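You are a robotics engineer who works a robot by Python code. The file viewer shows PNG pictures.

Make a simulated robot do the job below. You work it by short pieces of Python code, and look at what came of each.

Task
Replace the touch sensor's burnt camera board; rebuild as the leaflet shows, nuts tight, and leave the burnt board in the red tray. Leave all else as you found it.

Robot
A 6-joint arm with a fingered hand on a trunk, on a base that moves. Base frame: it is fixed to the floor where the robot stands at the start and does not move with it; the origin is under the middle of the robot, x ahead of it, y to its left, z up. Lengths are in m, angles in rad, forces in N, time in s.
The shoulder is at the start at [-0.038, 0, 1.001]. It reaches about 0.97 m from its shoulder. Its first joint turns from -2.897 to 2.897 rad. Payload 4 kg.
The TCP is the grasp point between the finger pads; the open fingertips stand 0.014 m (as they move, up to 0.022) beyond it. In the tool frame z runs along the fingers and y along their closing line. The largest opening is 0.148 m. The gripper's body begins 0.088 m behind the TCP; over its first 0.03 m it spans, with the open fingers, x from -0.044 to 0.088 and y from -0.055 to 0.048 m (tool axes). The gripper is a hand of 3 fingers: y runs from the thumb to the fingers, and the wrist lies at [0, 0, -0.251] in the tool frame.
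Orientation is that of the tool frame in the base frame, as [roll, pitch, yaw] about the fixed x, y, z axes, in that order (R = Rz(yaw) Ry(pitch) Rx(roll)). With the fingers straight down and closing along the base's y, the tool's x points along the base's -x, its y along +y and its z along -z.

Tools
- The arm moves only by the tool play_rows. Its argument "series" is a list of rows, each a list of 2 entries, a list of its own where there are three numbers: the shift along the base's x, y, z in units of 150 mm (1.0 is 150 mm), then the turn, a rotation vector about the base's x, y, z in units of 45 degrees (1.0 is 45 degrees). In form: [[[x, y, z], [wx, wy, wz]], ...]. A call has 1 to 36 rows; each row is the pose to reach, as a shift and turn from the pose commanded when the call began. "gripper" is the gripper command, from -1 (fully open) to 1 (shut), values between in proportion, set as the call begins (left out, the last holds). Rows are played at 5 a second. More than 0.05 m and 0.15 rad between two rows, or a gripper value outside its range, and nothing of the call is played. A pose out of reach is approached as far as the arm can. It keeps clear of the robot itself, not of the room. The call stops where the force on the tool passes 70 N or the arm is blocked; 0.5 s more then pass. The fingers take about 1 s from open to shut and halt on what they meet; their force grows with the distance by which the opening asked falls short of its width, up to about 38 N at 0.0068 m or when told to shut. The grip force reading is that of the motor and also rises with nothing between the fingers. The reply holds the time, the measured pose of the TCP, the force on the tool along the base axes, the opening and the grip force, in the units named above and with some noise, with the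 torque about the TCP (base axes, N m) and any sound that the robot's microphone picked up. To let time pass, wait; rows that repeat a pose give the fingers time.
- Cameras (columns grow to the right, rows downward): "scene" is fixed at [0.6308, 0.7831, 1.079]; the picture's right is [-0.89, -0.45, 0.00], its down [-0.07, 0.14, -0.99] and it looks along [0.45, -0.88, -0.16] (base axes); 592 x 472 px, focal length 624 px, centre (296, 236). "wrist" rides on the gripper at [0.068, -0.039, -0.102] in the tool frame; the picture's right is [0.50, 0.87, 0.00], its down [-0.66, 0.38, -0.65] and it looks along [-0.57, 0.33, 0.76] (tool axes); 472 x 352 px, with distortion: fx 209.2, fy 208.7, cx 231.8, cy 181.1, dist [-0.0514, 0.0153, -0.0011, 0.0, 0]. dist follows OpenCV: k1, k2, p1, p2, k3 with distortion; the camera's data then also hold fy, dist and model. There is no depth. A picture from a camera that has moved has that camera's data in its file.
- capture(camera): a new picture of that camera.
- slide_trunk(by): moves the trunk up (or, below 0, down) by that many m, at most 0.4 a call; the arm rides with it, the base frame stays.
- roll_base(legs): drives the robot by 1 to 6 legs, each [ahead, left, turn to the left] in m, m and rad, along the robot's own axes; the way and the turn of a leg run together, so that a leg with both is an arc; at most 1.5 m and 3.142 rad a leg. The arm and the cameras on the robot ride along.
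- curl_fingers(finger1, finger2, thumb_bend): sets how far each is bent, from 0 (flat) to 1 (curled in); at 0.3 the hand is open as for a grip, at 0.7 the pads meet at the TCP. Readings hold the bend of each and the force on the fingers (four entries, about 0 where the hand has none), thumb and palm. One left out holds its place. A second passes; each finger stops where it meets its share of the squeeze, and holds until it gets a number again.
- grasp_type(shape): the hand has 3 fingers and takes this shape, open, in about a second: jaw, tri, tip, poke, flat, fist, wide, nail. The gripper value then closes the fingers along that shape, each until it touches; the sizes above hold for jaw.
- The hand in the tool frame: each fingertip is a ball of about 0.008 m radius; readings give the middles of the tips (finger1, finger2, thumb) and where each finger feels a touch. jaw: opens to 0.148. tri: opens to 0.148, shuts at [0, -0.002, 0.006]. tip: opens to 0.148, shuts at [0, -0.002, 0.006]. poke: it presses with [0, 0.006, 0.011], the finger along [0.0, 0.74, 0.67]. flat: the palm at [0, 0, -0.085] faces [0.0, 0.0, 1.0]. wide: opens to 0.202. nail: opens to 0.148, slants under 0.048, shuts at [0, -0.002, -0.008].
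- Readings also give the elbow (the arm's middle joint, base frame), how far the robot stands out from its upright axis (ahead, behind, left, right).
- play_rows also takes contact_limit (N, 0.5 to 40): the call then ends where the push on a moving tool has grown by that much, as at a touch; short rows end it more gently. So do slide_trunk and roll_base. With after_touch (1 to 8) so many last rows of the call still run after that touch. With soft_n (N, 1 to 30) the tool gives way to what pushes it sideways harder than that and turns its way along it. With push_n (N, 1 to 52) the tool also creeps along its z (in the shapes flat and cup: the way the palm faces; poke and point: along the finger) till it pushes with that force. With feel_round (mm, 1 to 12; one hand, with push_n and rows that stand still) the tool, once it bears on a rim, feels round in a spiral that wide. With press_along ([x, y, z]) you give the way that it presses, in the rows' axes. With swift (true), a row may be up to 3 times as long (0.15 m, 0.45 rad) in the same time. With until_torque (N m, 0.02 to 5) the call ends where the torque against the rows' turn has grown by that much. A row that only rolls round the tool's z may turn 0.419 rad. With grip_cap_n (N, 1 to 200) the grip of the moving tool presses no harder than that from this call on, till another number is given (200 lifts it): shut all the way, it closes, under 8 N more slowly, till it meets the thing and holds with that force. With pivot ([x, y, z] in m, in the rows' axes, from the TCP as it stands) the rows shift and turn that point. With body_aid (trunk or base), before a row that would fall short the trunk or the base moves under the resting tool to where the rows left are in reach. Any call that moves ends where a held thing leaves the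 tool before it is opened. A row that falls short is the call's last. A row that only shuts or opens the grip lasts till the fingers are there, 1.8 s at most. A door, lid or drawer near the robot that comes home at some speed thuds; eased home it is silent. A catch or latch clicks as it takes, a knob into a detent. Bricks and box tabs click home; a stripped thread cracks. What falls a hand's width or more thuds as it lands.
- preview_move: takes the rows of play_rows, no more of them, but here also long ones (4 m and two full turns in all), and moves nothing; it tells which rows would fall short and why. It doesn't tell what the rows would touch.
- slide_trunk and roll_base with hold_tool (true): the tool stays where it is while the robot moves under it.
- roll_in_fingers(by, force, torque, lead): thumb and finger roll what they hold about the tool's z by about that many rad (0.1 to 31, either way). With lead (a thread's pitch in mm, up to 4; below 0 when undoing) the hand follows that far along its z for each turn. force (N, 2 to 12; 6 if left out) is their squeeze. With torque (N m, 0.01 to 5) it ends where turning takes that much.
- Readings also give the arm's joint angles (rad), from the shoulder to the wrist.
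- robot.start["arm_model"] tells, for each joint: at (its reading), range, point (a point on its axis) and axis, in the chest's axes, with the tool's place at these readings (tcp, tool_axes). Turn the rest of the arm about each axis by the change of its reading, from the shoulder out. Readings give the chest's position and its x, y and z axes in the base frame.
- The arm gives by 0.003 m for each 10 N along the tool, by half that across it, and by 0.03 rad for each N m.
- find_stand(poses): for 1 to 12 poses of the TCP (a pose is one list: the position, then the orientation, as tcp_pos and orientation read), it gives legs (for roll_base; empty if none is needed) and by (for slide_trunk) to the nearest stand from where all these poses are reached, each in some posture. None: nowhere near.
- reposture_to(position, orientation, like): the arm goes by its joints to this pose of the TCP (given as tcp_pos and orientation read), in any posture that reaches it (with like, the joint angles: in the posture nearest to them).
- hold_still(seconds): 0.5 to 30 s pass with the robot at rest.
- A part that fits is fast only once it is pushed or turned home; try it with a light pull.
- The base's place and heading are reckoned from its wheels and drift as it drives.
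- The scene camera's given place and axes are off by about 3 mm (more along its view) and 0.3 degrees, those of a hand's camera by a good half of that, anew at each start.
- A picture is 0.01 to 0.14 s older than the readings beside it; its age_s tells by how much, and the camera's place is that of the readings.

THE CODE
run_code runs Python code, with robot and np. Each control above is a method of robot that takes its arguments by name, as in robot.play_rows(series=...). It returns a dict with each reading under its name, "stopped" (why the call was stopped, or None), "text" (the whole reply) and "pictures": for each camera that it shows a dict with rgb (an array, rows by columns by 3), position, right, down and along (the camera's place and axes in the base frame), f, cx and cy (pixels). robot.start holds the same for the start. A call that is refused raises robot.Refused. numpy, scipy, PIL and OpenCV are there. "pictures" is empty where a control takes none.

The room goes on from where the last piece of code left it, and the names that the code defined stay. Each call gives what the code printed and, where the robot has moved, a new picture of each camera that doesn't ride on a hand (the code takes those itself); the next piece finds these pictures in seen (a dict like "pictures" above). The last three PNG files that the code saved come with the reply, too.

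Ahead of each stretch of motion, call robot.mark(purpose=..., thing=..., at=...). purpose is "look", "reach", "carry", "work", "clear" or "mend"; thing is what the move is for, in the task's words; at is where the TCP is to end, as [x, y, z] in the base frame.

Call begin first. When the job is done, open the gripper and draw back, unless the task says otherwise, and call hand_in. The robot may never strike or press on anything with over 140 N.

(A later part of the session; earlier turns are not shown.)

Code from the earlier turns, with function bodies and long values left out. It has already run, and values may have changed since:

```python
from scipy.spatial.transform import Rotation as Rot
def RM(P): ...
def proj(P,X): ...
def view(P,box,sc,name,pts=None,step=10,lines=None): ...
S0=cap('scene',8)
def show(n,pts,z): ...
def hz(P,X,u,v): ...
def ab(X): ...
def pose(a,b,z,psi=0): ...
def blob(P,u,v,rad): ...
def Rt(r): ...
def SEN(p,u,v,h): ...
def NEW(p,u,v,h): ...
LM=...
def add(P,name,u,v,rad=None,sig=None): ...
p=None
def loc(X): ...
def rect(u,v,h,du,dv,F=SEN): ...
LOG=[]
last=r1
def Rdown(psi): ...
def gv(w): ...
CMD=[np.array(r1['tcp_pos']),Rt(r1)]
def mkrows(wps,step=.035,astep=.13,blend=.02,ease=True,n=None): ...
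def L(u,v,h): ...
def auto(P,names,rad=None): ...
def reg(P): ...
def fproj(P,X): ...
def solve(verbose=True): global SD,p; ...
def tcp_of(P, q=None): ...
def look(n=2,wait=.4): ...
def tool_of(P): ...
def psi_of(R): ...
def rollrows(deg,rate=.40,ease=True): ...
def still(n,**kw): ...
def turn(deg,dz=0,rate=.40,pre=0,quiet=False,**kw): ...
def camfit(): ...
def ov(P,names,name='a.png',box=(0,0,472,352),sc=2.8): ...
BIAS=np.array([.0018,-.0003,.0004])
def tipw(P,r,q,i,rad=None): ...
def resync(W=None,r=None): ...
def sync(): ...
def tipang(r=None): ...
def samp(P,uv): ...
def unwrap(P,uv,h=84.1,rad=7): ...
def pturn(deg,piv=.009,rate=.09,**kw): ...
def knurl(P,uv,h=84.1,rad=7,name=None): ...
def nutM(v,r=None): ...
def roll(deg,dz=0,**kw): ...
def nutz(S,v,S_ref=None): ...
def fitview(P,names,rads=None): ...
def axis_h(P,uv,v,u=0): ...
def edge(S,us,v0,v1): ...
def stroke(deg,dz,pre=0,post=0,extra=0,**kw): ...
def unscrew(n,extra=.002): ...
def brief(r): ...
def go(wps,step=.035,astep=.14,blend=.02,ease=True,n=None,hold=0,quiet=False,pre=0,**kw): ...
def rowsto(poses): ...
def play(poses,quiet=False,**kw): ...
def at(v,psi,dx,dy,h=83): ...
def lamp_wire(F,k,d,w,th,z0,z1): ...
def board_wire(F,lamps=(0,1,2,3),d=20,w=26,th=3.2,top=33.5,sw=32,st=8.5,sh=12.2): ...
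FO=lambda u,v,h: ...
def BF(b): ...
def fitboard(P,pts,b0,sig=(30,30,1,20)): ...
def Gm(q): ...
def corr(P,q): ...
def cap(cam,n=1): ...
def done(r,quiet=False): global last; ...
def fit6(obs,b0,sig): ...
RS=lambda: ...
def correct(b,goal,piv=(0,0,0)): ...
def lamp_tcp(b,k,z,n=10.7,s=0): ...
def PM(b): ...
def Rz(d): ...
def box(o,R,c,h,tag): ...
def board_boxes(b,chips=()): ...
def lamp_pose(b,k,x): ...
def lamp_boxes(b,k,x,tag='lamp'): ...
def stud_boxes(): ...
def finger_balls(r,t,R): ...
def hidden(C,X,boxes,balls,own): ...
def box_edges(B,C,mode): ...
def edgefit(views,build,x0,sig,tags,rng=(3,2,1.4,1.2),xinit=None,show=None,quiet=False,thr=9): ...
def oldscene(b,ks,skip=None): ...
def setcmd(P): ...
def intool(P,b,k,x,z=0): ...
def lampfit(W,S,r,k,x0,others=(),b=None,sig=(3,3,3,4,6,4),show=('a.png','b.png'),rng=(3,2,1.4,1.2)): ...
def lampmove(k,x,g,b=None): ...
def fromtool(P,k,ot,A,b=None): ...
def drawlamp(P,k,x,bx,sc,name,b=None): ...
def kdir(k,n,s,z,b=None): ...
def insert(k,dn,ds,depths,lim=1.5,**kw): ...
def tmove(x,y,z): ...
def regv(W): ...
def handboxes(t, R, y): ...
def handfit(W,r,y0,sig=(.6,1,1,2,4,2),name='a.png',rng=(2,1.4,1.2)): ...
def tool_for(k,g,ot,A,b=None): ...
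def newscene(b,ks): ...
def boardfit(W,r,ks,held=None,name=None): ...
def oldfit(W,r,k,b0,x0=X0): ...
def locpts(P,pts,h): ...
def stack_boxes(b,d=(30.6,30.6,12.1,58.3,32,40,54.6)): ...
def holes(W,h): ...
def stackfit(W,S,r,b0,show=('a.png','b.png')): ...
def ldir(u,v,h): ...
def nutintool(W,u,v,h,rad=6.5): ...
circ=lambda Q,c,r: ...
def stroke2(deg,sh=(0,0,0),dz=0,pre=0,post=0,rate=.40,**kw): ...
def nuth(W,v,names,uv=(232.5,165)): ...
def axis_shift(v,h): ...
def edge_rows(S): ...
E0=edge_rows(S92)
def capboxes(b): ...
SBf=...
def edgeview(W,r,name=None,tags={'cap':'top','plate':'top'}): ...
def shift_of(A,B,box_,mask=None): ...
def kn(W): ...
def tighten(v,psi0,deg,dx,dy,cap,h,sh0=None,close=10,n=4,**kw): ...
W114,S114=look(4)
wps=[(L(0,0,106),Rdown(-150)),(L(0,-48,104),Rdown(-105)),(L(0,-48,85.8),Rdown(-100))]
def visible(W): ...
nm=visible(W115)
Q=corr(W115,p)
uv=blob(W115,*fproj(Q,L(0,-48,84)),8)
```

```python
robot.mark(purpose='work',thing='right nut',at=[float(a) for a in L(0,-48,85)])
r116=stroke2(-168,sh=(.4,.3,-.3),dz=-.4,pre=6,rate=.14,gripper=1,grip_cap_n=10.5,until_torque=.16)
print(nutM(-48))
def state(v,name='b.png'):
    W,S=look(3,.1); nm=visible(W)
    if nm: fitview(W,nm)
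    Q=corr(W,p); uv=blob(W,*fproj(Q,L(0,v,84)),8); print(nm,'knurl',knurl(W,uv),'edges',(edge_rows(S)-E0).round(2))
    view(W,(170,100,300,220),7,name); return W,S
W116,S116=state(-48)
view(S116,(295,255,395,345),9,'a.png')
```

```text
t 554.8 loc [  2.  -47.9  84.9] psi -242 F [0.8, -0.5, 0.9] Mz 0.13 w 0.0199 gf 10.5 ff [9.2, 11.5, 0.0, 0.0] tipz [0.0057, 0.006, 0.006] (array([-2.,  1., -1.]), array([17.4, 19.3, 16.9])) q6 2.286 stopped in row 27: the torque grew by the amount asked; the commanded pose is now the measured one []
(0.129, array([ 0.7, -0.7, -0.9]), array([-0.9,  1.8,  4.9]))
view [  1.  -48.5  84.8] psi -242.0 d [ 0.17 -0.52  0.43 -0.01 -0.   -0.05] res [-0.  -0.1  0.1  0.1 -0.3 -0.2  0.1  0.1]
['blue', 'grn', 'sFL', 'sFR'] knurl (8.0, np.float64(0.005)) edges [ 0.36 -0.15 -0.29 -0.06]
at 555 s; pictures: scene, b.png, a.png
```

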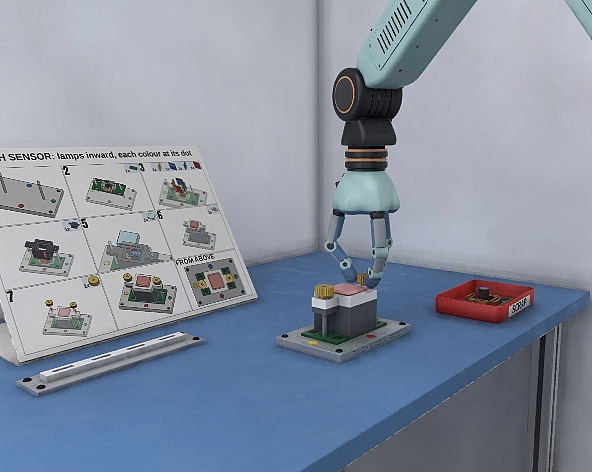

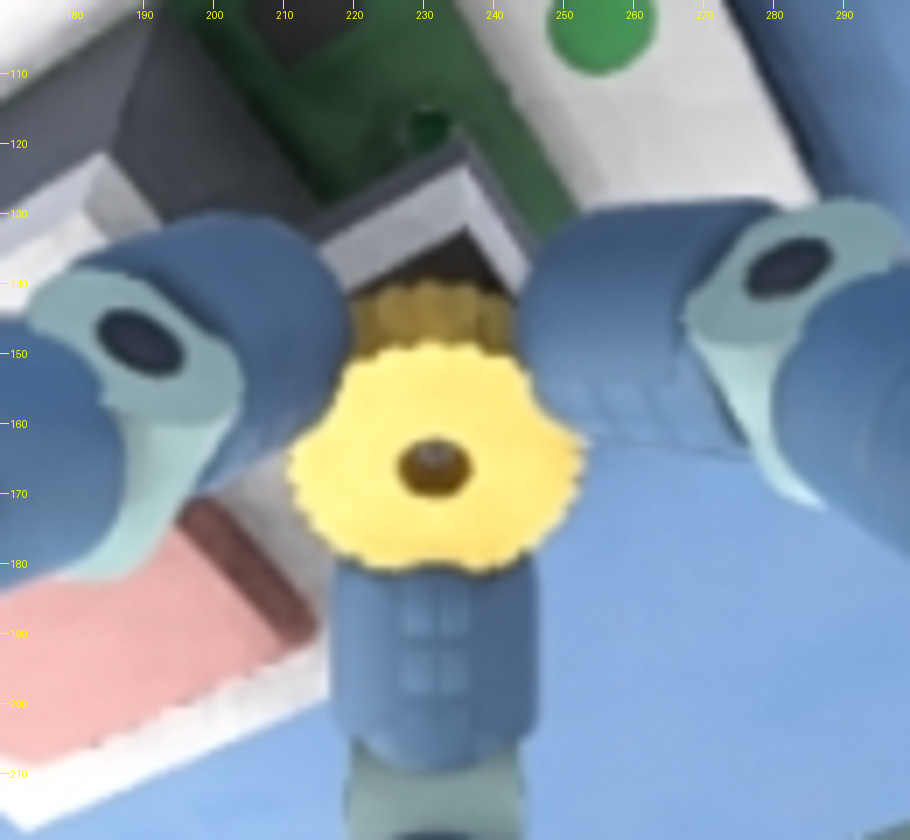

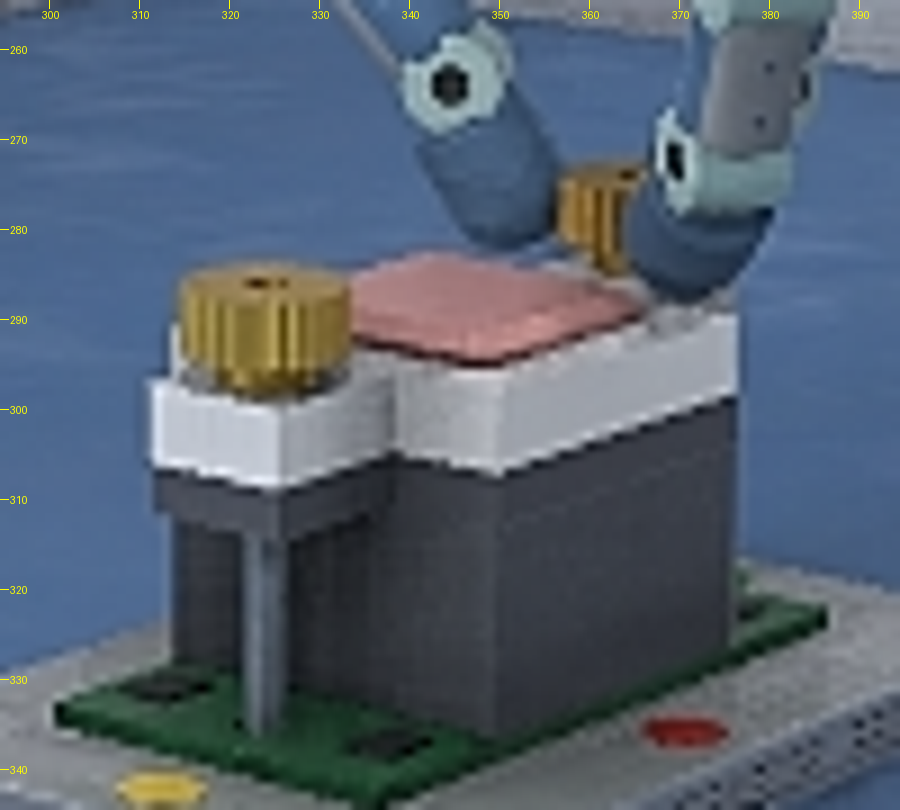

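```python
r117=stroke2(-28,post=2,rate=.12,until_torque=.16)
print(nutM(-48))
W117,S117=state(-48)
```

```text
t 557.1 loc [  1.6 -48.   84.6] psi -270 F [-1.52, -2.08, 0.57] Mz 0.21 w 0.0204 gf 9.8 ff [11.0, 12.3, 0.0, 0.1] tipz [0.005, 0.0062, 0.006] (array([-5., -4., -1.]), array([17.5, 17.7, 16.9])) q6 2.77 None []
(0.208, array([ 1.3,  1.1, -0.3]), array([-0. ,  1.6,  4.7]))
view [  0.7 -48.6  84.7] psi -269.9 d [-0.25 -0.82 -0.23 -0.02  0.    0.01] res [ 0.2 -0.1 -0.1 -0.  -0.   0. ]
['grn', 'sNR', 'sFR'] knurl (5.7, np.float64(0.008)) edges [ 0.36 -0.15 -0.3  -0.06]
at 557 s; pictures: scene, b.png
```

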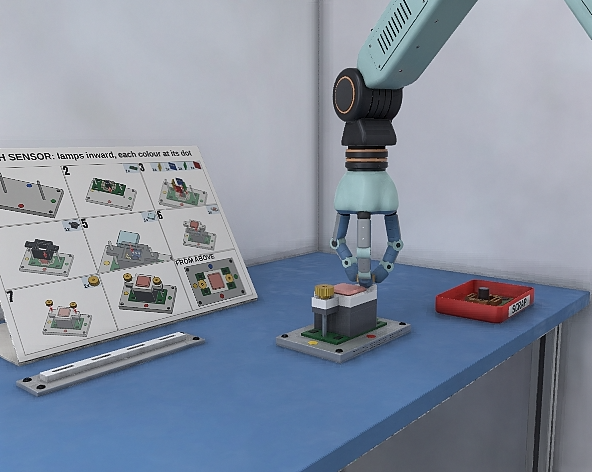

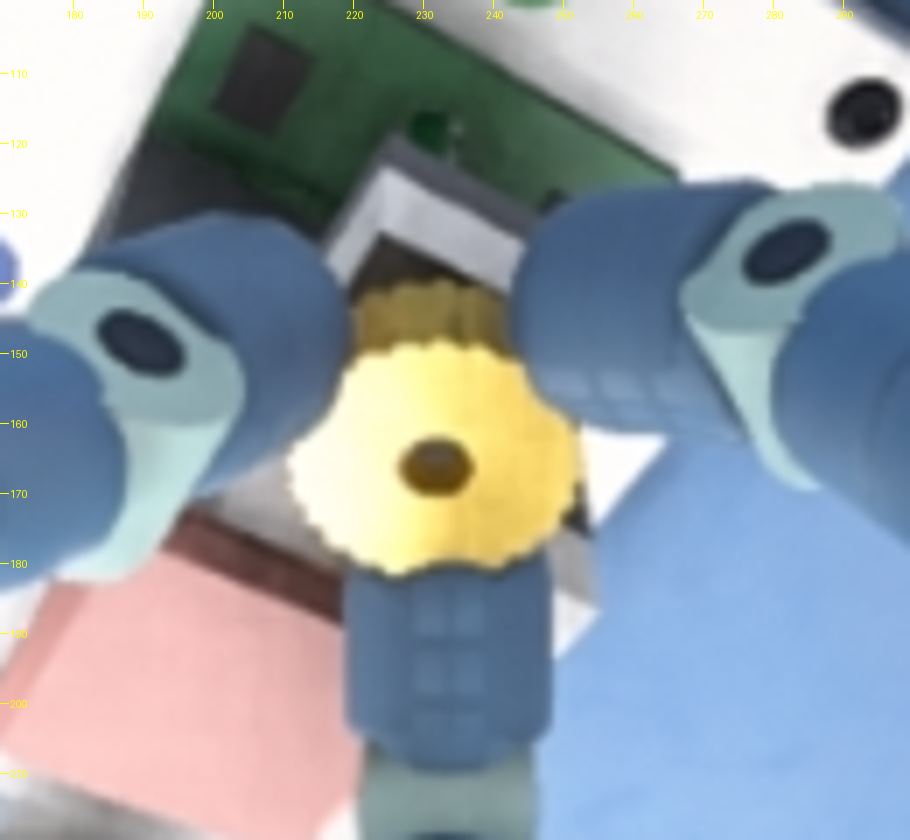

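```python
r=stroke2(55,sh=(-.3,.3,0),pre=2,rate=.3,gripper=gv(.031))
Wk,_=state(-48)
r118=stroke2(-48,pre=6,post=2,rate=.12,gripper=1,grip_cap_n=10.5,until_torque=.28)
print(nutM(-48),r118['text'][-300:])
W118,S118=state(-48)
```

```text
t 559.4 loc [  0.8 -46.   85. ] psi -215 F [0.3, -0.8, -0.4] Mz -0.03 w 0.0316 gf 0.1 ff [0.1, 0.0, 0.0, 0.1] tipz [0.0059, 0.0063, 0.0052] (array([ 0., -0., -0.]), array([23.6, 24.1, 23.5])) q6 1.819 None []
view [  0.8 -46.8  85.5] psi -214.9 d [ 0.47 -0.61  0.44 -0.02 -0.01 -0.03] res [-0.4 -1.9  0.1  0.1  0.4  0.7]
['blue', 'sFL', 'sFR'] knurl (5.4, np.float64(0.014)) edges [ 0.25 -0.32 -0.33 -0.06]
t 564.9 loc [  2.  -47.2  84.9] psi -263 F [2.68, 1.41, -0.18] Mz 0.14 w 0.0215 gf 10.5 ff [9.6, 10.7, 0.0, 0.1] tipz [0.0045, 0.0065, 0.0056] (array([-6.,  9.,  0.]), array([17.6, 17.2, 17.3])) q6 2.653 None []
(0.14, array([-0.4, -2.3,  1. ]), array([0.5, 2.1, 5. ])) bout the tool's z of: [0.349, -5.585]
trunk travel left (down, up): [-0.15, 0.167]
robot x, y, heading: [0.5525, 0.1976, -0.013]
stands out: [0.464, 0.316, 0.33, 0.34]
chest position: [0.4871, 0.1987, 1.0062]
chest axes: [[0.9805, -0.0084, -0.1963], [0.0086, 1.0, -0.0001], [0.1963, -0.0016, 0.9805]]
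view [  0.9 -47.4  85.3] psi -262.9 d [ 0.1   0.56  0.29  0.01 -0.   -0.  ] res [ 0.1  0.1 -0.1 -0. ]
['grn', 'sFR'] knurl (14.5, np.float64(0.003)) edges [ 0.36 -0.15 -0.3  -0.06]
at 565 s; pictures: scene, b.png
```

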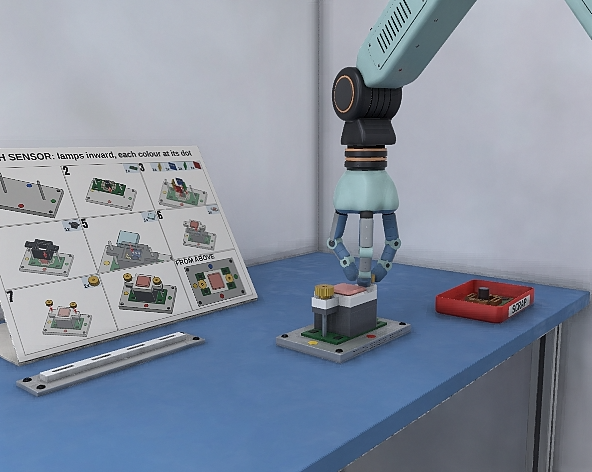

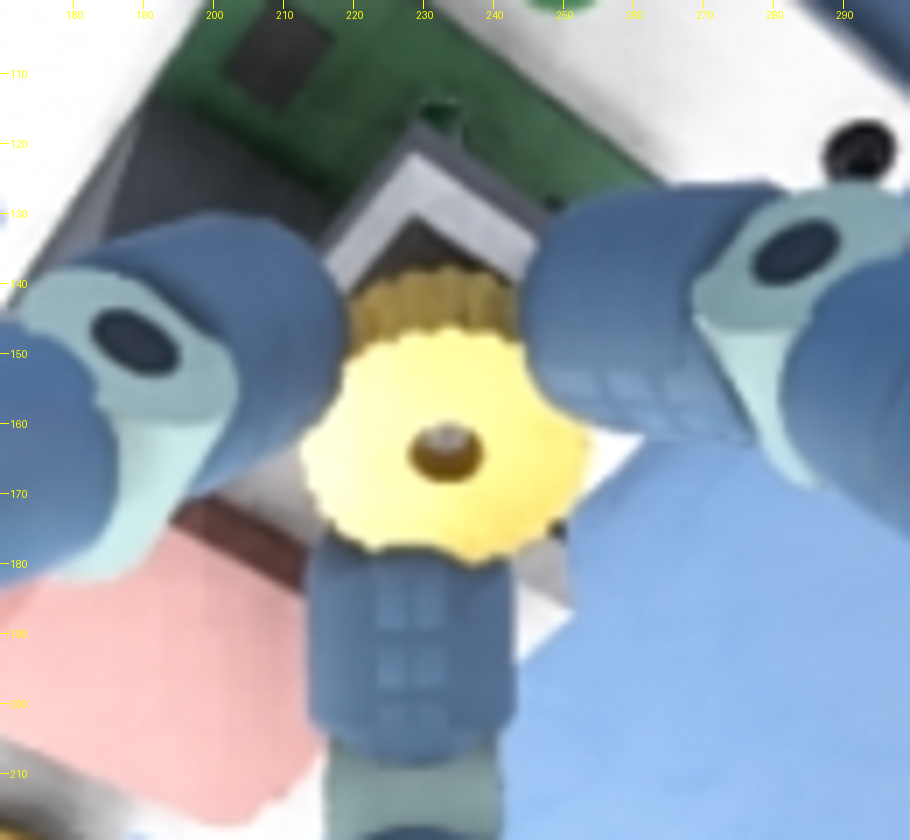

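```python
r=stroke2(23,sh=(-.8,-.5,0),pre=2,rate=.3,gripper=gv(.031))
Wk,_=state(-48)
r119=stroke2(-29,pre=7,post=0,rate=.2,gripper=1,grip_cap_n=12)
print(nutM(-48))
W119,S119=state(-48)
```

```text
t 566.8 loc [  0.7 -47.5  85.2] psi -240 F [0.4, 0.5, 0.8] Mz 0.05 w 0.0304 gf 0.0 ff [0.0, 0.1, 0.1, 0.0] tipz [0.0062, 0.0062, 0.0052] (array([ 0.,  4., -1.]), array([22.8, 24.6, 24.3])) q6 2.255 None []
view [ -0.2 -47.4  85.7] psi -240.1 d [ 0.43 -0.7  -0.44 -0.04 -0.   -0.09] res [ 0.1 -0.1  0.1  0.2 -0.3 -1.7  0.1  0.2]
['blue', 'grn', 'sFL', 'sFR'] knurl (0.0, np.float64(0.009)) edges [ 0.25 -0.32 -0.33 -0.06]
t 570.0 loc [  2.3 -48.8  85.8] psi -269 F [0.7, 0.8, -0.3] Mz 0.12 w 0.0207 gf 12.1 ff [10.0, 11.7, 0.0, 0.0] tipz [0.0048, 0.0058, 0.0049] (array([-13., -13.,   0.]), array([16.7, 17.6, 17.3])) q6 2.754 None []
(0.123, array([-0.9, -0.5,  0.3]), array([-0.8,  2.3,  5.9]))
view [  0.6 -48.5  84.9] psi -268.9 d [ 0.65 -1.2  -0.34 -0.02 -0.02  0.  ] res [ 0.1 -0.1 -0.1 -0.  -0.1 -0. ]
['grn', 'sNR', 'sFR'] knurl (12.6, np.float64(0.013)) edges [ 0.36 -0.13 -0.3  -0.06]
at 570 s; pictures: scene, b.png
```

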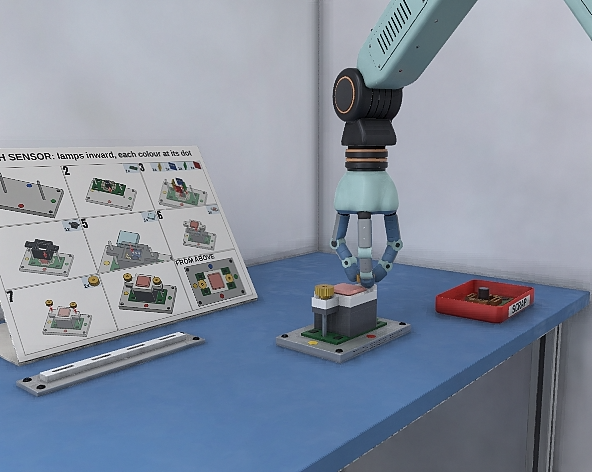

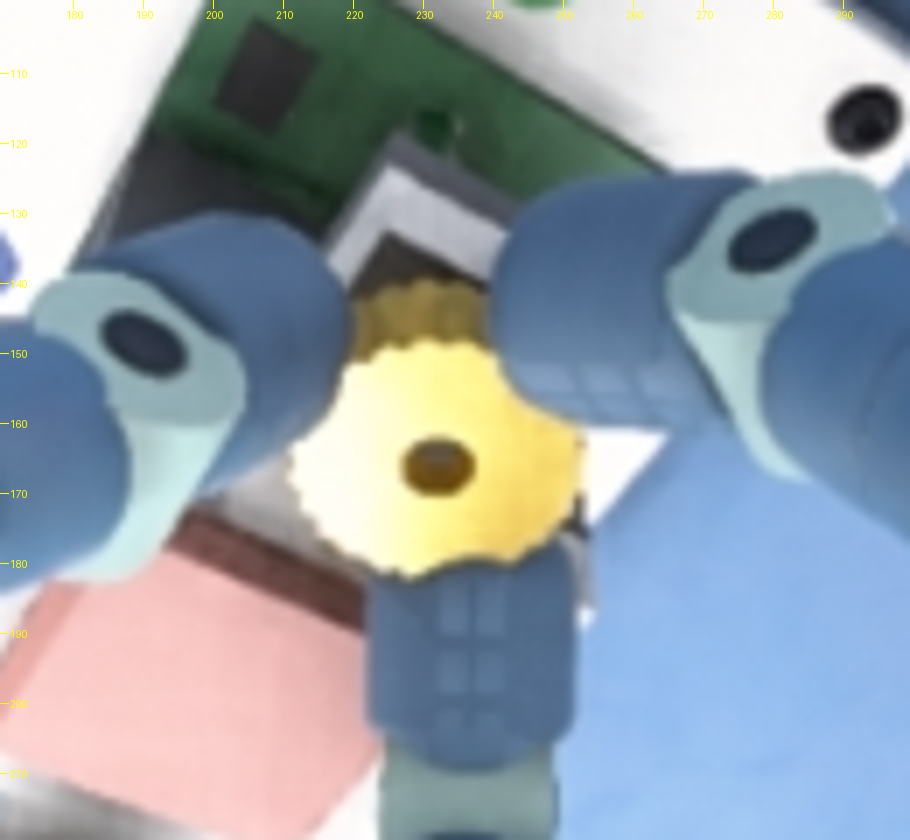

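```python
def snug(v,psi0,deg,dx,dy,cap,h,close=7,n=3,lim=.3,w=.016):
    c=L(0,v,h); R0=Rdown(psi0); P=[(c,R0)]*(close-2)+[(c+R0@np.array([0,dy*f,0])/1000,R0) for f in (.5,1)]
    for i in range(1,n+1):
        f=i/n; R=Rdown(psi0+deg*f); P.append((c+R@np.array([dx*f,dy,0])/1000,R))
    rows=[[list((q-CMD[0])/.15),list(Rot.from_matrix(R@CMD[1].T).as_rotvec()/(np.pi/4))] for q,R in P]
    r=robot.play_rows(series=rows,gripper=gv(w),grip_cap_n=cap,until_torque=lim); done(r,True)
    if r['stopped']: sync()
    else: CMD[0],CMD[1]=P[-1]
    print('t',r['t'],'loc',loc(r['tcp_pos']+BIAS).round(1),'psi %.0f'%psi_of(Rt(r)),'M',r['moment'],'gf',r['gripper_force'],'w',r['gripper_width'],'ff',r['finger forces'],tipang(r),r['stopped'],nutM(v),[l for l in r['text'].split('\n') if 'sound' in l or 'heard' in l])
    return r
print(loc(CMD[0]).round(1),psi_of(CMD[1]))
setcmd(W119); CMD[1]=Rdown(-269)
r=stroke2(35,sh=axis_shift(-48,84.8),pre=2,rate=.3,gripper=gv(.031))
Wk,_=state(-48)
r120=snug(-48,-234,-33,1.0,3.0,13,84.8)
W120,S120=state(-48)
```

```text
[  0.9 -48.1  84.9] -269.05758430035803
t 572.1 loc [ -2.2 -46.2  85.2] psi -234 F [0.3, -0.2, 0.3] Mz 0.0 w 0.0315 gf 0.0 ff [0.0, 0.1, 0.0, 0.1] tipz [0.0063, 0.0061, 0.0048] (array([ 0., -0., -0.]), array([22.7, 22.5, 23.9])) q6 2.149 None []
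view [ -1.5 -47.1  85. ] psi -234.0 d [-0.11 -0.04 -0.55 -0.02  0.01 -0.04] res [-0.2 -0.3 -0.   0.2  0.1 -0.2  0.1  0.3]
['blue', 'grn', 'sFL', 'sFR'] knurl (13.9, np.float64(0.013)) edges [ 0.25 -0.32 -0.33 -0.06]
t 575.0 loc [ -2.  -48.1  85.3] psi -267 M [0.07, -0.06, 0.11] gf 12.9 w 0.0237 ff [9.0, 11.0, 0.1, 0.0, 11.8, 0.0] (array([-19.,  -7.,   1.]), array([15.7, 16.8, 18.8])) None (0.109, array([-0.7, -6. , -0.4]), array([-0. , -2. ,  5.3])) []
view [ -2.1 -48.7  84.7] psi -266.9 d [-0.84 -0.59 -0.33 -0.01  0.02  0.  ] res [-0.  -0.1  0.1  0. ]
['grn', 'sFR'] knurl (14.6, np.float64(0.011)) edges [ 0.36 -0.15 -0.29 -0.06]
at 575 s; pictures: scene, b.png
```

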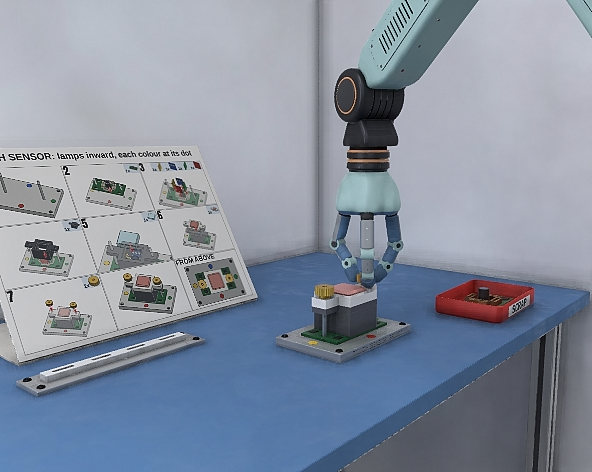

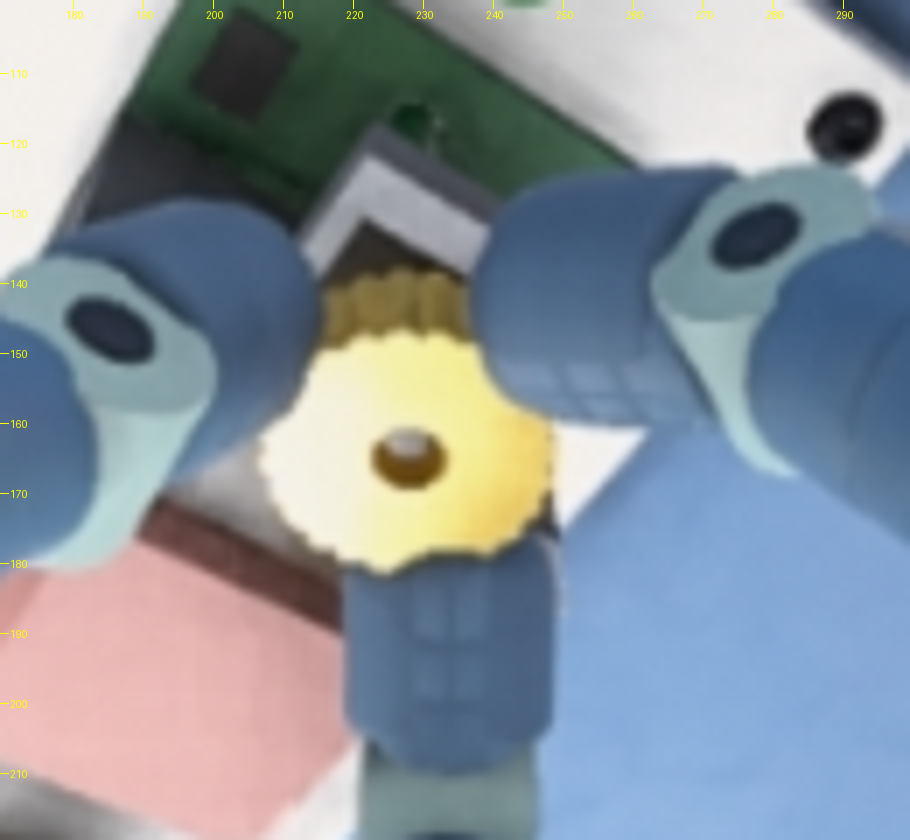

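```python
for i in range(1,33):
    W=globals()['W%d'%i]; regv(W); t,R=tool_of(W); l=loc(t)
    if l[2]<112 and l[2]>70 and abs(abs(l[1])-48)<15:
        v=48*np.sign(l[1]); Q=corr(W,p); uv0=fproj(Q,L(0,v,84.3))
        try:
            uv=blob(W,*uv0,8); kk=knurl(W,uv)
        except Exception as e: kk=e
        # nearest log entry
        j=min(range(52),key=lambda j:np.linalg.norm(np.array(LOG[j]['tcp_pos'])+BIAS-t)*1000+np.degrees(np.linalg.norm(Rot.from_matrix(Rt(LOG[j])@R.T).as_rotvec())))
        print(i,'log',j,l.round(1),round(psi_of(R)),kk,np.round(np.array(uv)-uv0,1))
print(r120['text'])
print([k for k in r120.keys()])
```

```text
3 log 2 [  0.5 -47.3  87.4] 0 (14.8, np.float64(0.013)) [-0.  -0.2]
4 log 4 [  1.8 -49.4  99.1] -142 (7.5, np.float64(0.0)) [4.7 2. ]
5 log 5 [ -1.4 -47.3  86.5] -240 (0.7, np.float64(0.005)) [ 0.1 -0.1]
6 log 7 [ -3.6 -47.9  86.3] -215 (15.0, np.float64(0.017)) [1.  0.5]
7 log 8 [ -7.6 -42.2  85.1] -180 (7.5, np.float64(0.0)) [-2.7  2.9]
8 log 9 [ -1.9 -46.7 102. ] -180 (5.8, np.float64(0.008)) [ 0.3 -0.1]
9 log 12 [  0.1 -50.   86.5] -225 (6.2, np.float64(0.014)) [2.  1.3]
10 log 13 [  0.8 -46.9  86.7] -205 (5.5, np.float64(0.013)) [0.4 0.8]
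11 log 13 [  0.1 -47.2  84.4] -205 (6.8, np.float64(0.017)) [-1.7  0.2]
12 log 17 [ -4.6 -51.1  87.3] -185 (8.1, np.float64(0.01)) [1.7 2.5]
13 log 18 [  0.8 -47.9  98.8] -247 (7.4, np.float64(0.004)) [0.  0.2]
14 log 21 [  0.  -50.1  84.4] -219 (6.5, np.float64(0.014)) [0.6 0.3]
15 log 22 [ -0.1 -48.8  85.6] -182 (14.2, np.float64(0.013)) [-0.6  1.3]
16 log 27 [ -0.7 -49.1  87.7] -255 (5.7, np.float64(0.003)) [0.3 0.8]
17 log 31 [ -0.7 -48.5  89.8] -254 (7.5, np.float64(0.005)) [1.5 3.7]
18 log 32 [ -0.1 -48.3  91.7] 66 (1.3, np.float64(0.002)) [-0.2  4.7]
21 log 37 [ 1.4 47.5 98.6] -187 (0.1, np.float64(0.009)) [-0.1 -0.1]
22 log 40 [-1.4 46.8 81.8] -159 (14.7, np.float64(0.014)) [-0.3 -1.1]
23 log 41 [-2.1 45.4 82.4] -146 (0.4, np.float64(0.016)) [-0.7  1.2]
24 log 42 [-3.6 41.2 80.5] -144 (4.1, np.float64(0.01)) [ 2.7 -0.4]
25 log 43 [-1.2 47.4 83.1] -187 (2.7, np.float64(0.014)) [ 0.6 -0. ]
26 log 44 [-0.  47.2 82.6] -150 (2.5, np.float64(0.017)) [-0.7  0.8]
27 log 45 [ 0.4 40.4 83.6] -120 (13.2, np.float64(0.017)) [1.3 0.1]
28 log 51 [-0.4 48.7 86.5] -254 (1.1, np.float64(0.008)) [-1.6  1.4]
29 log 49 [-1.2 48.5 85.2] -192 (9.3, np.float64(0.01)) [ 0.1 -0.1]
30 log 50 [-0.5 47.3 90.7] 66 (11.7, np.float64(0.045)) [ 6.8 -1.6]
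t: 575.0
tcp_pos: [0.9479, -0.0462, 0.8859]
orientation: [3.139, -0.005, -1.762]
contact_force: [6.0, -0.4, 0.4]
moment: [0.07, -0.06, 0.11]
gripper_width: 0.0237
gripper_force: 12.9
shape: tip
bend: [0.67, 0.66, 0.63]
finger forces: [9.0, 11.0, 0.1, 0.0, 11.8, 0.0]
fingertips: [[0.0154, 0.0031, 0.0042], [-0.0134, 0.0101, 0.0041], [0.0003, -0.0188, 0.0046]]
touch: [[0.0103, 0.0022, 0.0041], [-0.0089, 0.0078, 0.0044], [-0.0015, -0.0133, 0.0052]]
joint angles: [0.541, 0.295, 0.0, 1.768, 0.12, 0.913, 2.717]
elbow: [0.7044, 0.123, 1.3182]
joints allow a turn about the tool's z of: [0.175, -5.585]
trunk travel left (down, up): [-0.15, 0.167]
robot x, y, heading: [0.5525, 0.1975, -0.013]
stands out: [0.462, 0.315, 0.329, 0.343]
chest position: [0.4873, 0.1985, 1.0062]
chest axes: [[0.9805, -0.0086, -0.1965], [0.0088, 1.0, 0.0001], [0.1965, -0.0018, 0.9805]]
['stopped', 'text', 't', 'tcp_pos', 'orientation', 'contact_force', 'moment', 'gripper_width', 'gripper_force', 'shape', 'bend', 'finger forces', 'fingertips', 'touch', 'joint angles', 'elbow', "joints allow a turn about the tool's z of", 'trunk travel left (down, up)', 'robot x, y, heading', 'stands out', 'chest position', 'chest axes', 'pictures', 'raw']
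at 575 s; pictures: none, as the robot has not moved
```

```python
rows_pre=loc(CMD[0]); print(rows_pre.round(1))
r=stroke2(24,sh=axis_shift(-48,84.8),pre=2,rate=.3,gripper=gv(.029),grip_cap_n=27)
Wk,_=state(-48)
ra=done(robot.curl_fingers(finger1=.652,finger2=.652,thumb_bend=.68)); print(ra['finger forces'],nutM(-48))
R0=Rdown(-243); c=L(0,-48,84.8)
rb=play([(c+R0@np.array([0,y,0])/1000,R0) for y in (2.5,5,7,7,7)]); print(rb['finger forces'],nutM(-48),tipang())
```

```text
[ -2.9 -49.2  84.8]
t 576.3 loc [ -0.6 -47.3  84.1] psi -243 F [-1.6, -1.0, -0.8] Mz 0.01 w 0.0283 gf 0.1 ff [1.1, 0.1, 0.0, 0.0] tipz [0.0045, 0.0049, 0.0061] (array([-12.,  -5.,  -0.]), array([19.8, 19. , 21.7])) q6 2.311 None []
view [ -1.9 -47.5  83.8] psi -243.1 d [ 1.36 -1.28  0.29 -0.01 -0.03  0.07] res [-0.4 -0.2  0.1 -0.1  0.5  1.7 -0.1 -0.3]
['blue', 'grn', 'sFL', 'sFR'] knurl (13.9, np.float64(0.01)) edges [ 0.36 -0.14 -0.29 -0.06]
t 577.6 loc [  2.1 -45.1  84. ] psi -243.0 tilt [ 0.08 -0.51] F [12.0, 4.1, 0.5] [6.19, 1.16, 1.85] M [0.03, -0.07, -0.02] w 0.0112 gf 10.7 ff [0.7, 4.7, 16.0] stop None
    bend: [0.63, 0.65, 0.68]
    fingertips: [[0.0203, 0.003, 0.0067], [-0.0154, 0.0085, 0.0052], [-0.0009, -0.0121, 0.0072]]
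    touch: [[0.0145, 0.0051, 0.0075], [-0.0102, 0.0068, 0.0063], [0.0009, -0.0084, 0.0073]]
[0.7, 4.7, 0.1, 0.0, 16.0, 0.0] (-0.036, array([ -1.3, -12.6,  -0.5]), array([1.6, 3.2, 4.1]))
t 579.2 loc [  4.2 -44.3  84.7] psi -243.0 tilt [ 0.63 -0.56] F [19.2, 5.0, 0.3] [13.07, 3.09, 3.38] M [0.0, -0.04, 0.02] w 0.0145 gf 13.2 ff [4.0, 2.8, 20.4] stop stopped in row 5: the held thing left the tool; the commanded pose is now the measured one
    bend: [0.62, 0.64, 0.68]
    fingertips: [[0.0199, 0.0096, 0.0072], [-0.0163, 0.0107, 0.0065], [0.0, -0.0119, 0.0062]]
    touch: [[0.0134, 0.008, 0.0068], [-0.01, 0.009, 0.0059], [0.0007, -0.007, 0.0052]]
[4.0, 2.8, 0.1, 0.0, 20.4, 0.1] (-0.005, array([ -0.6, -19.8,  -0.1]), array([1.4, 5.5, 4.7])) (array([-4., -3.,  0.]), array([22.1, 19.5, 11.9]))
at 579 s; pictures: scene, b.png
```

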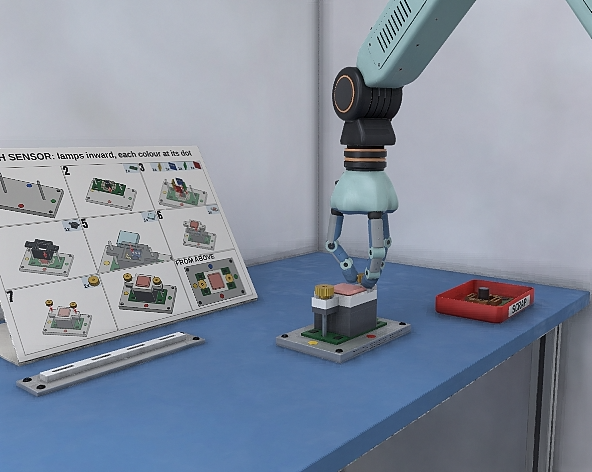

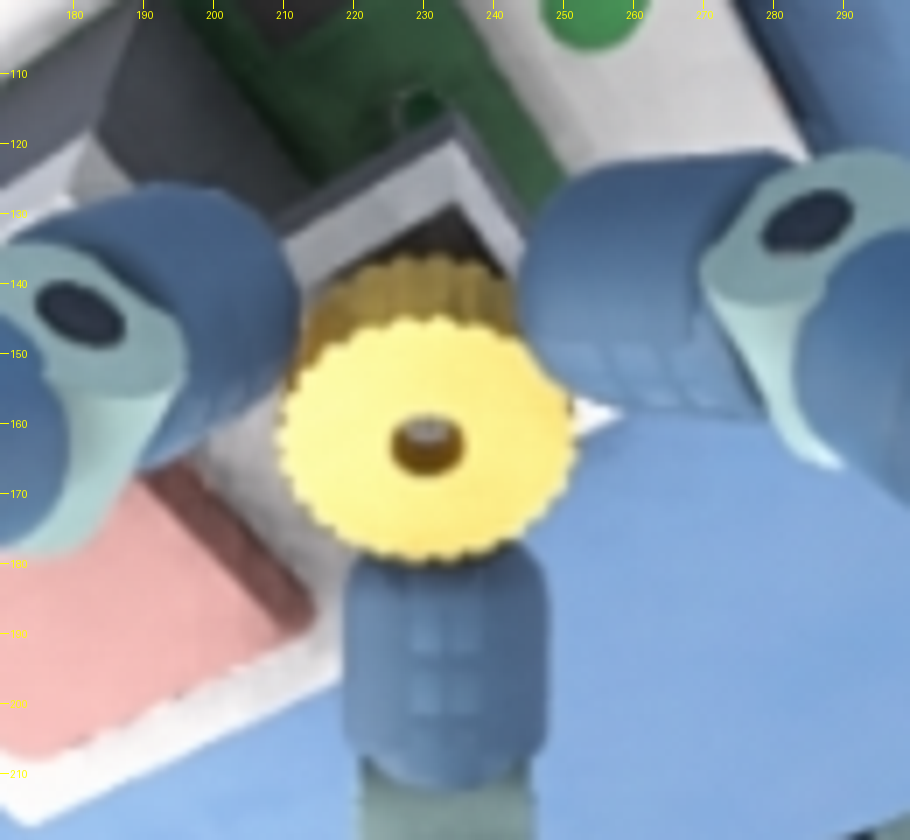

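```python
rc=robot.capture(camera='wrist'); print(rc['text'])
W121,S121=state(-48)
view(S121,(330,250,400,310),13,'a.png')
```

```text
taken
view [  3.4 -44.9  85.1] psi -243.1 d [ 0.23 -0.83 -0.37 -0.03 -0.   -0.03] res [-0.  -0.1 -0.   0.1 -0.1 -0.2  0.1  0.1]
['blue', 'grn', 'sFL', 'sFR'] knurl (13.8, np.float64(0.009)) edges [ 0.36 -0.15 -0.29 -0.06]
at 579 s; pictures: b.png, a.png
```

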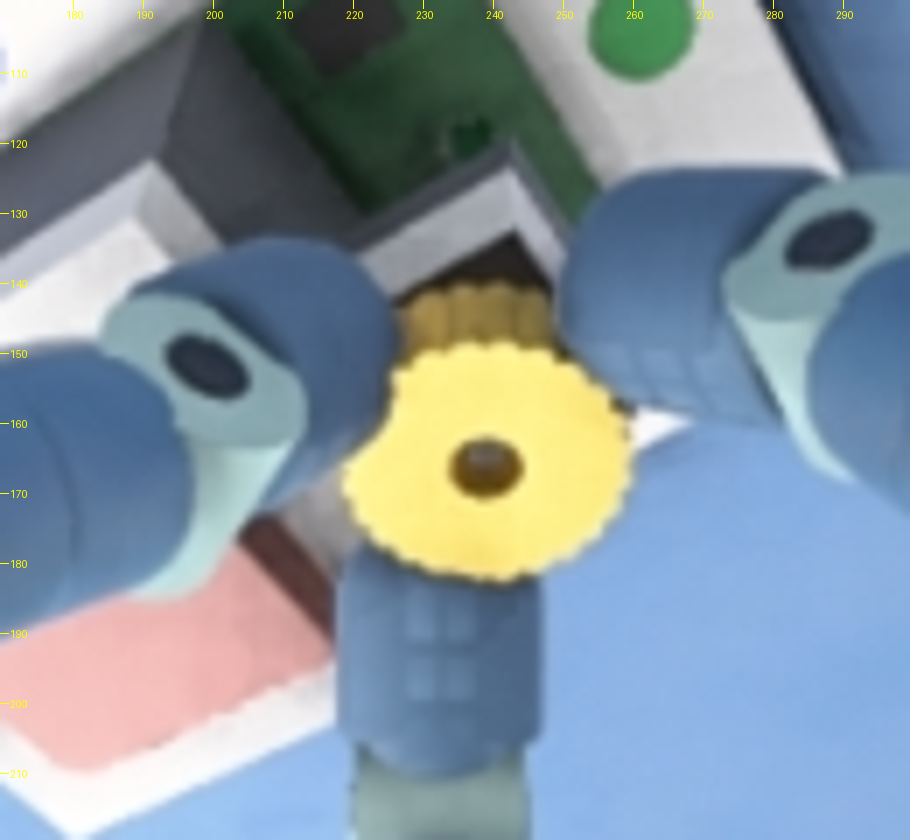

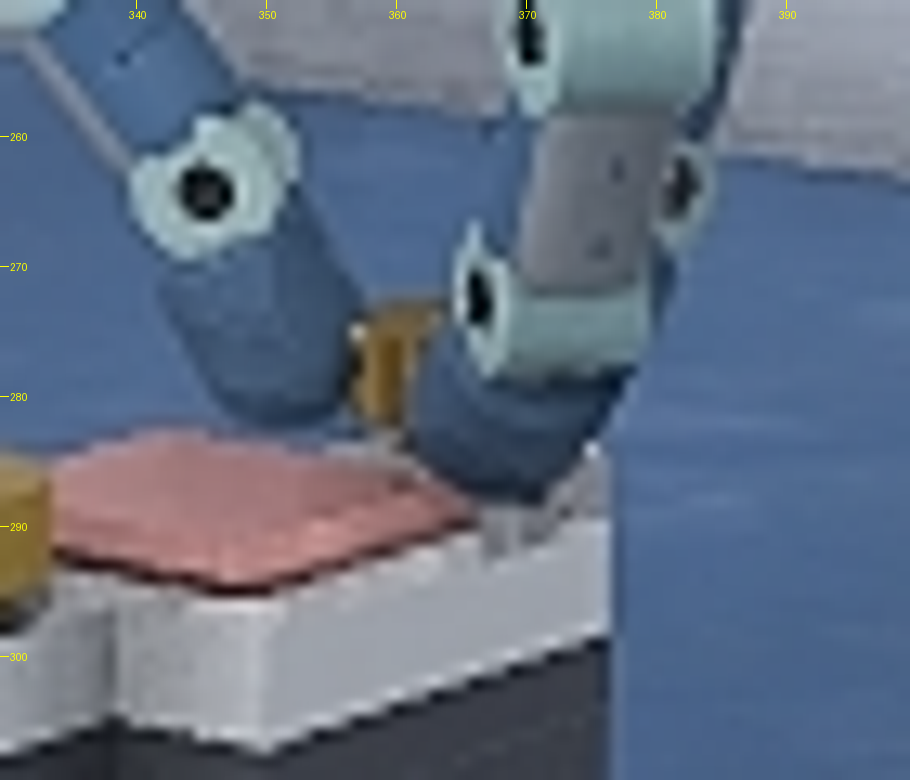

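```python
setcmd(W121); CMD[1]=Rdown(-243)
r=play([(CMD[0]+(L(0,-48,84.8)-CMD[0])*f,Rdown(-243+5*f)) for f in (.3,.7,1)],gripper=gv(.029)); print(nutM(-48))
ra=done(robot.curl_fingers(finger1=.70,finger2=.70,thumb_bend=.648)); print(ra['finger forces'],nutM(-48),tipang())
R0=Rdown(-238); c=L(0,-48,84.8)
rb=play([(c+R0@np.array([0,y,0])/1000,R0) for y in (1,3,5,7,7)]); print(rb['finger forces'],nutM(-48),tipang())
ff=rb['finger forces']
if not rb['stopped'] and min(ff[:2])>7 and np.abs(tipang()[0][:2]).max()<14:
    P=[]
    for f in (.3,.65,1):
        R=Rdown(-238-26*f); P.append((c+R@np.array([3*f,7,0])/1000,R))
    rc=play(P,until_torque=.33); print(rc['finger forces'],nutM(-48),tipang())
W122,S122=state(-48)
```

```text
t 580.3 loc [ -6.8 -50.1  85.3] psi -238.3 tilt [ 0.41 -0.23] F [1.4, -0.2, -1.3]  M [0.01, -0.02, -0.02] w 0.0331 gf 0.0 ff [0.0, 0.1, 1.4] stop None
    bend: [0.61, 0.62, 0.6]
    fingertips: [[0.0214, 0.0118, 0.0054], [-0.0196, 0.0115, 0.0061], [-0.0004, -0.0247, 0.006]]
    touch: [-, -, [0.001, -0.0174, 0.0059]]
(-0.018, array([ 0.6, -1.3,  1.3]), array([ 1.7, -6.9,  5.4]))
t 581.5 loc [ -6.5 -50.8  87.4] psi -238.3 tilt [ 0.48 -0.27] F [0.1, 0.7, 3.7] [1.99, 0.46, 1.72] M [0.02, -0.04, 0.01] w 0.0183 gf 11.5 ff [7.9, 6.9, 8.6] stop None
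    bend: [0.65, 0.66, 0.64]
    fingertips: [[0.0129, 0.007, 0.0101], [-0.0107, 0.0065, 0.0093], [-0.0002, -0.0239, 0.009]]
    touch: [[0.008, 0.0028, 0.0101], [-0.0067, 0.0013, 0.009], [-0.0005, -0.0192, 0.0075]]
[7.9, 6.9, 0.0, 0.0, 8.6, 0.1] (0.005, array([-0.6, -0.3, -3.7]), array([ 1. , -6.9,  7.5])) (array([-2., -1., -0.]), array([14.7, 12.5, 23.9]))
t 582.7 loc [-10.2 -53.   87.2] psi -238.2 tilt [ 0.63 -0.34] F [9.6, 5.1, 2.1]  M [0.09, -0.11, 0.08] w 0.0186 gf 10.6 ff [4.2, 4.3, 13.1] stop None
    bend: [0.67, 0.68, 0.63]
    fingertips: [[0.0122, 0.0037, 0.0083], [-0.0099, 0.0034, 0.0081], [0.0001, -0.029, 0.0096]]
    touch: [[0.0066, 0.0004, 0.008], [-0.0057, -0.001, 0.0088], [-0.0003, -0.0228, 0.0086]]
[4.2, 4.3, 0.0, 0.1, 13.1, 0.1] (0.046, array([ -1.9, -10.7,  -2. ]), array([  1.1, -11.3,   7.4])) (array([-13.,  11.,   0.]), array([12.7, 10.5, 29. ]))
view [ -9.7 -52.7  87.9] psi -238.2 d [-0.25 -0.24  0.64 -0.    0.01 -0.06] res [-0.  -0.1  0.1  0.2 -0.3 -0.3  0.2  0.2]
['blue', 'grn', 'sFL', 'sFR'] knurl (13.9, np.float64(0.01)) edges [ 0.36 -0.15 -0.29 -0.06]
at 583 s; pictures: scene, b.png
```

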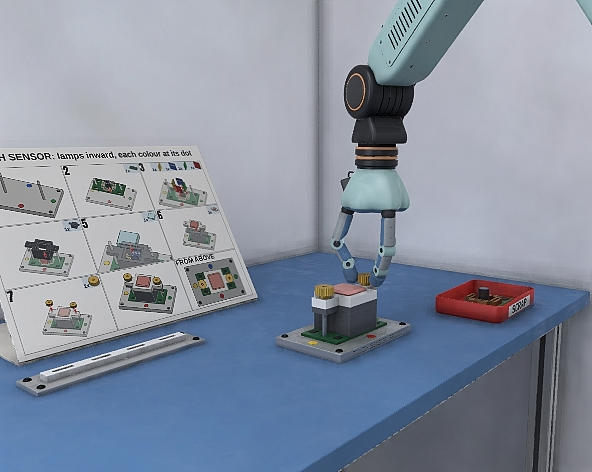

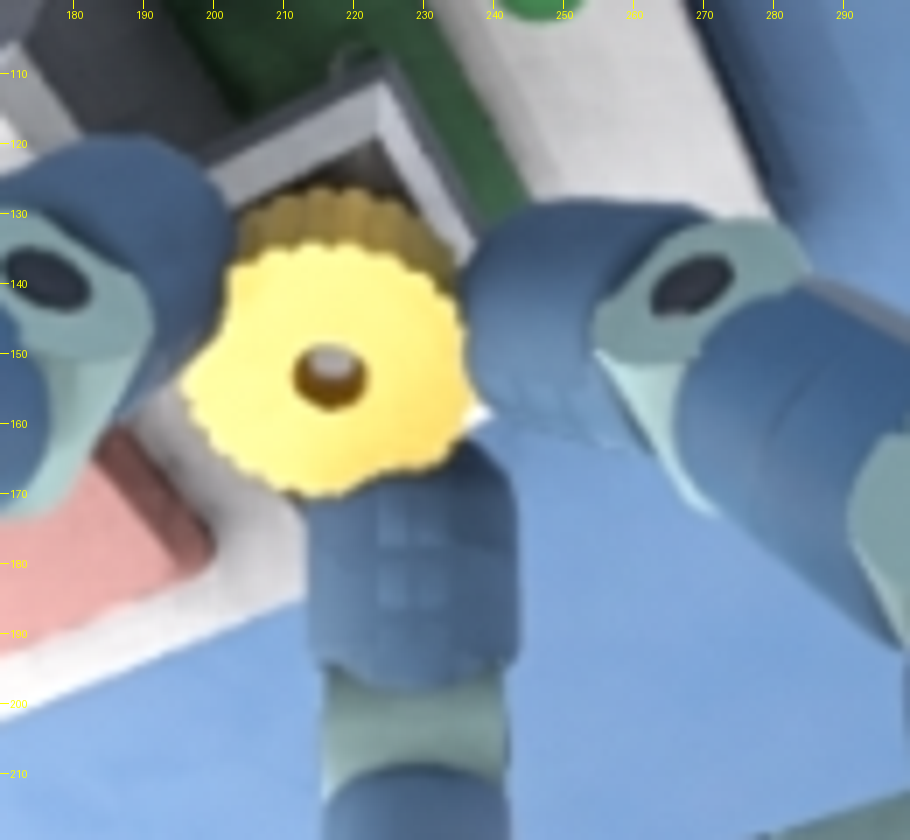

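```python
robot.mark(purpose='mend',thing='right nut',at=[float(a) for a in L(0,-48,85)])
CMD[0]=L(-14,-54.7,85.3); CMD[1]=Rdown(-238)
r=play([(CMD[0]+(L(0,-48,85.6)-CMD[0])*f,Rdown(-238)) for f in (.25,.6,.9,1)],gripper=gv(.036),grip_cap_n=17); print(nutM(-48))
W123,S123=state(-48)
for i in list(range(0,33)):
    if 'S%d'%i in globals(): print(i,(edge_rows(globals()['S%d'%i])-edge_rows(S0)).round(2))
```

```text
t 584.0 loc [  1.1 -48.5  86.7] psi -238.3 tilt [ 0.21 -0.35] F [-0.1, 0.1, 0.3]  M [0.01, -0.01, 0.01] w 0.0373 gf 0.1 ff [0.0, 0.0, 0.1] stop None
    bend: [0.6, 0.59, 0.6]
    fingertips: [[0.0229, 0.0137, 0.0062], [-0.0242, 0.0144, 0.0063], [0.0006, -0.0267, 0.0059]]
(0.01, array([-0.1,  0.1, -0.3]), array([-1. ,  0.7,  6.7]))
view [  0.9 -48.3  86.9] psi -238.3 d [-0.41 -1.24 -0.05 -0.04  0.02 -0.06] res [-0.1  0.1  0.2  0.2 -0.2 -1.   0.2  0.1]
['blue', 'grn', 'sFL', 'sFR'] knurl (14.6, np.float64(0.007)) edges [ 0.22 -0.33 -0.33 -0.07]
0 [0. 0. 0. 0.]
1 [-0.   -0.   -0.01 -0.01]
2 [ 0.   -0.   -0.   -0.01]
3 [-0.    0.   -0.   -0.01]
4 [ 0.    0.02 -0.   -0.01]
5 [ 0.   -0.01 -0.04 -0.01]
6 [ 0.03 -0.    0.02 -0.01]
7 [ 0.    0.01 -0.04 -0.01]
8 [ 0.    0.01 -0.04 -0.  ]
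9 [ 0.03  0.01 -0.04 -0.  ]
10 [ 0.03  0.    0.02 -0.01]
11 [ 0.03  0.02  0.02 -0.01]
12 [ 0.    0.02 -0.   -0.01]
13 [ 0.   -0.01 -0.   -0.01]
14 [ 0.    0.02 -0.04 -0.05]
15 [ 0.    0.02 -0.04 -0.04]
16 [-0.    0.   -0.07 -0.08]
17 [-0.    0.   -0.07 -0.08]
18 [ 0.    0.   -0.06 -0.08]
19 [ 0.   -0.   -0.07 -0.08]
20 [-0.    0.   -0.07 -0.08]
21 [-0.    0.   -0.06 -0.08]
22 [ 0.07  0.01 -0.04 -0.15]
23 [ 0.11  0.02 -0.04 -0.14]
24 [ 0.45  0.48 -0.03 -0.72]
25 [-0.01  0.19  0.09 -0.08]
26 [-0.04  0.16  0.06 -0.15]
27 [-0.2   0.   -0.01 -0.01]
28 [-0.23 -0.02 -0.04 -0.01]
29 [-0.24 -0.02 -0.04 -0.01]
30 [-0.22  0.02 -0.04 -0.  ]
31 [-0.22  0.01  1.47 -2.  ]
32 [-0.11 -0.26 -0.15 -0.12]
at 584 s; pictures: scene, b.png
```

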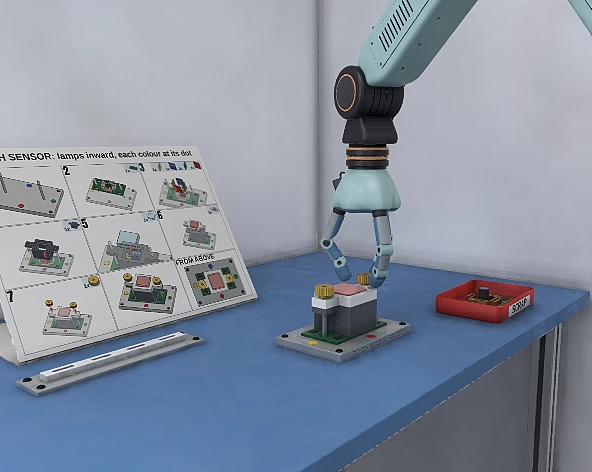

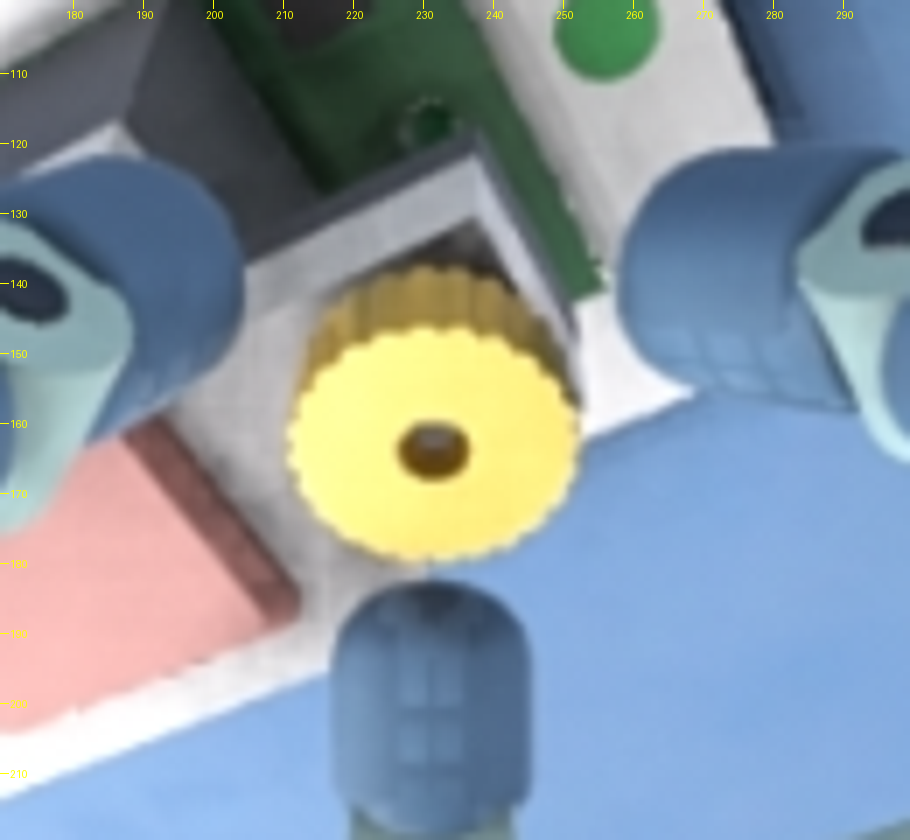

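```python
CMD[0]=L(.9,-48.3,86.7)
robot.mark(purpose='work',thing='right nut',at=[float(a) for a in L(0,-48,85)])
r124=snug(-48,-238,-21,5.0,1.5,17,85.0,close=9,n=3,lim=.33,w=.013)
W124,S124=state(-48)
```

```text
t 586.9 loc [  0.7 -50.6  85.6] psi -259 M [0.12, 0.01, 0.03] gf 16.8 w 0.0229 ff [10.4, 17.7, 0.0, 0.1, 11.8, 0.0] (array([-10.,  -4.,   0.]), array([13.3, 19.6, 16.7])) None (0.033, array([-4.9, -0.7,  1. ]), array([-2.7,  0.3,  5.6])) []
view [  0.  -51.1  85.1] psi -259.2 d [-0.26 -0.89  0.11 -0.02  0.01  0.  ] res [ 0.1  0.1 -0.  -0.1]
['grn', 'sFR'] knurl (0.3, np.float64(0.007)) edges [ 0.36 -0.14 -0.29 -0.06]
at 587 s; pictures: scene, b.png
```

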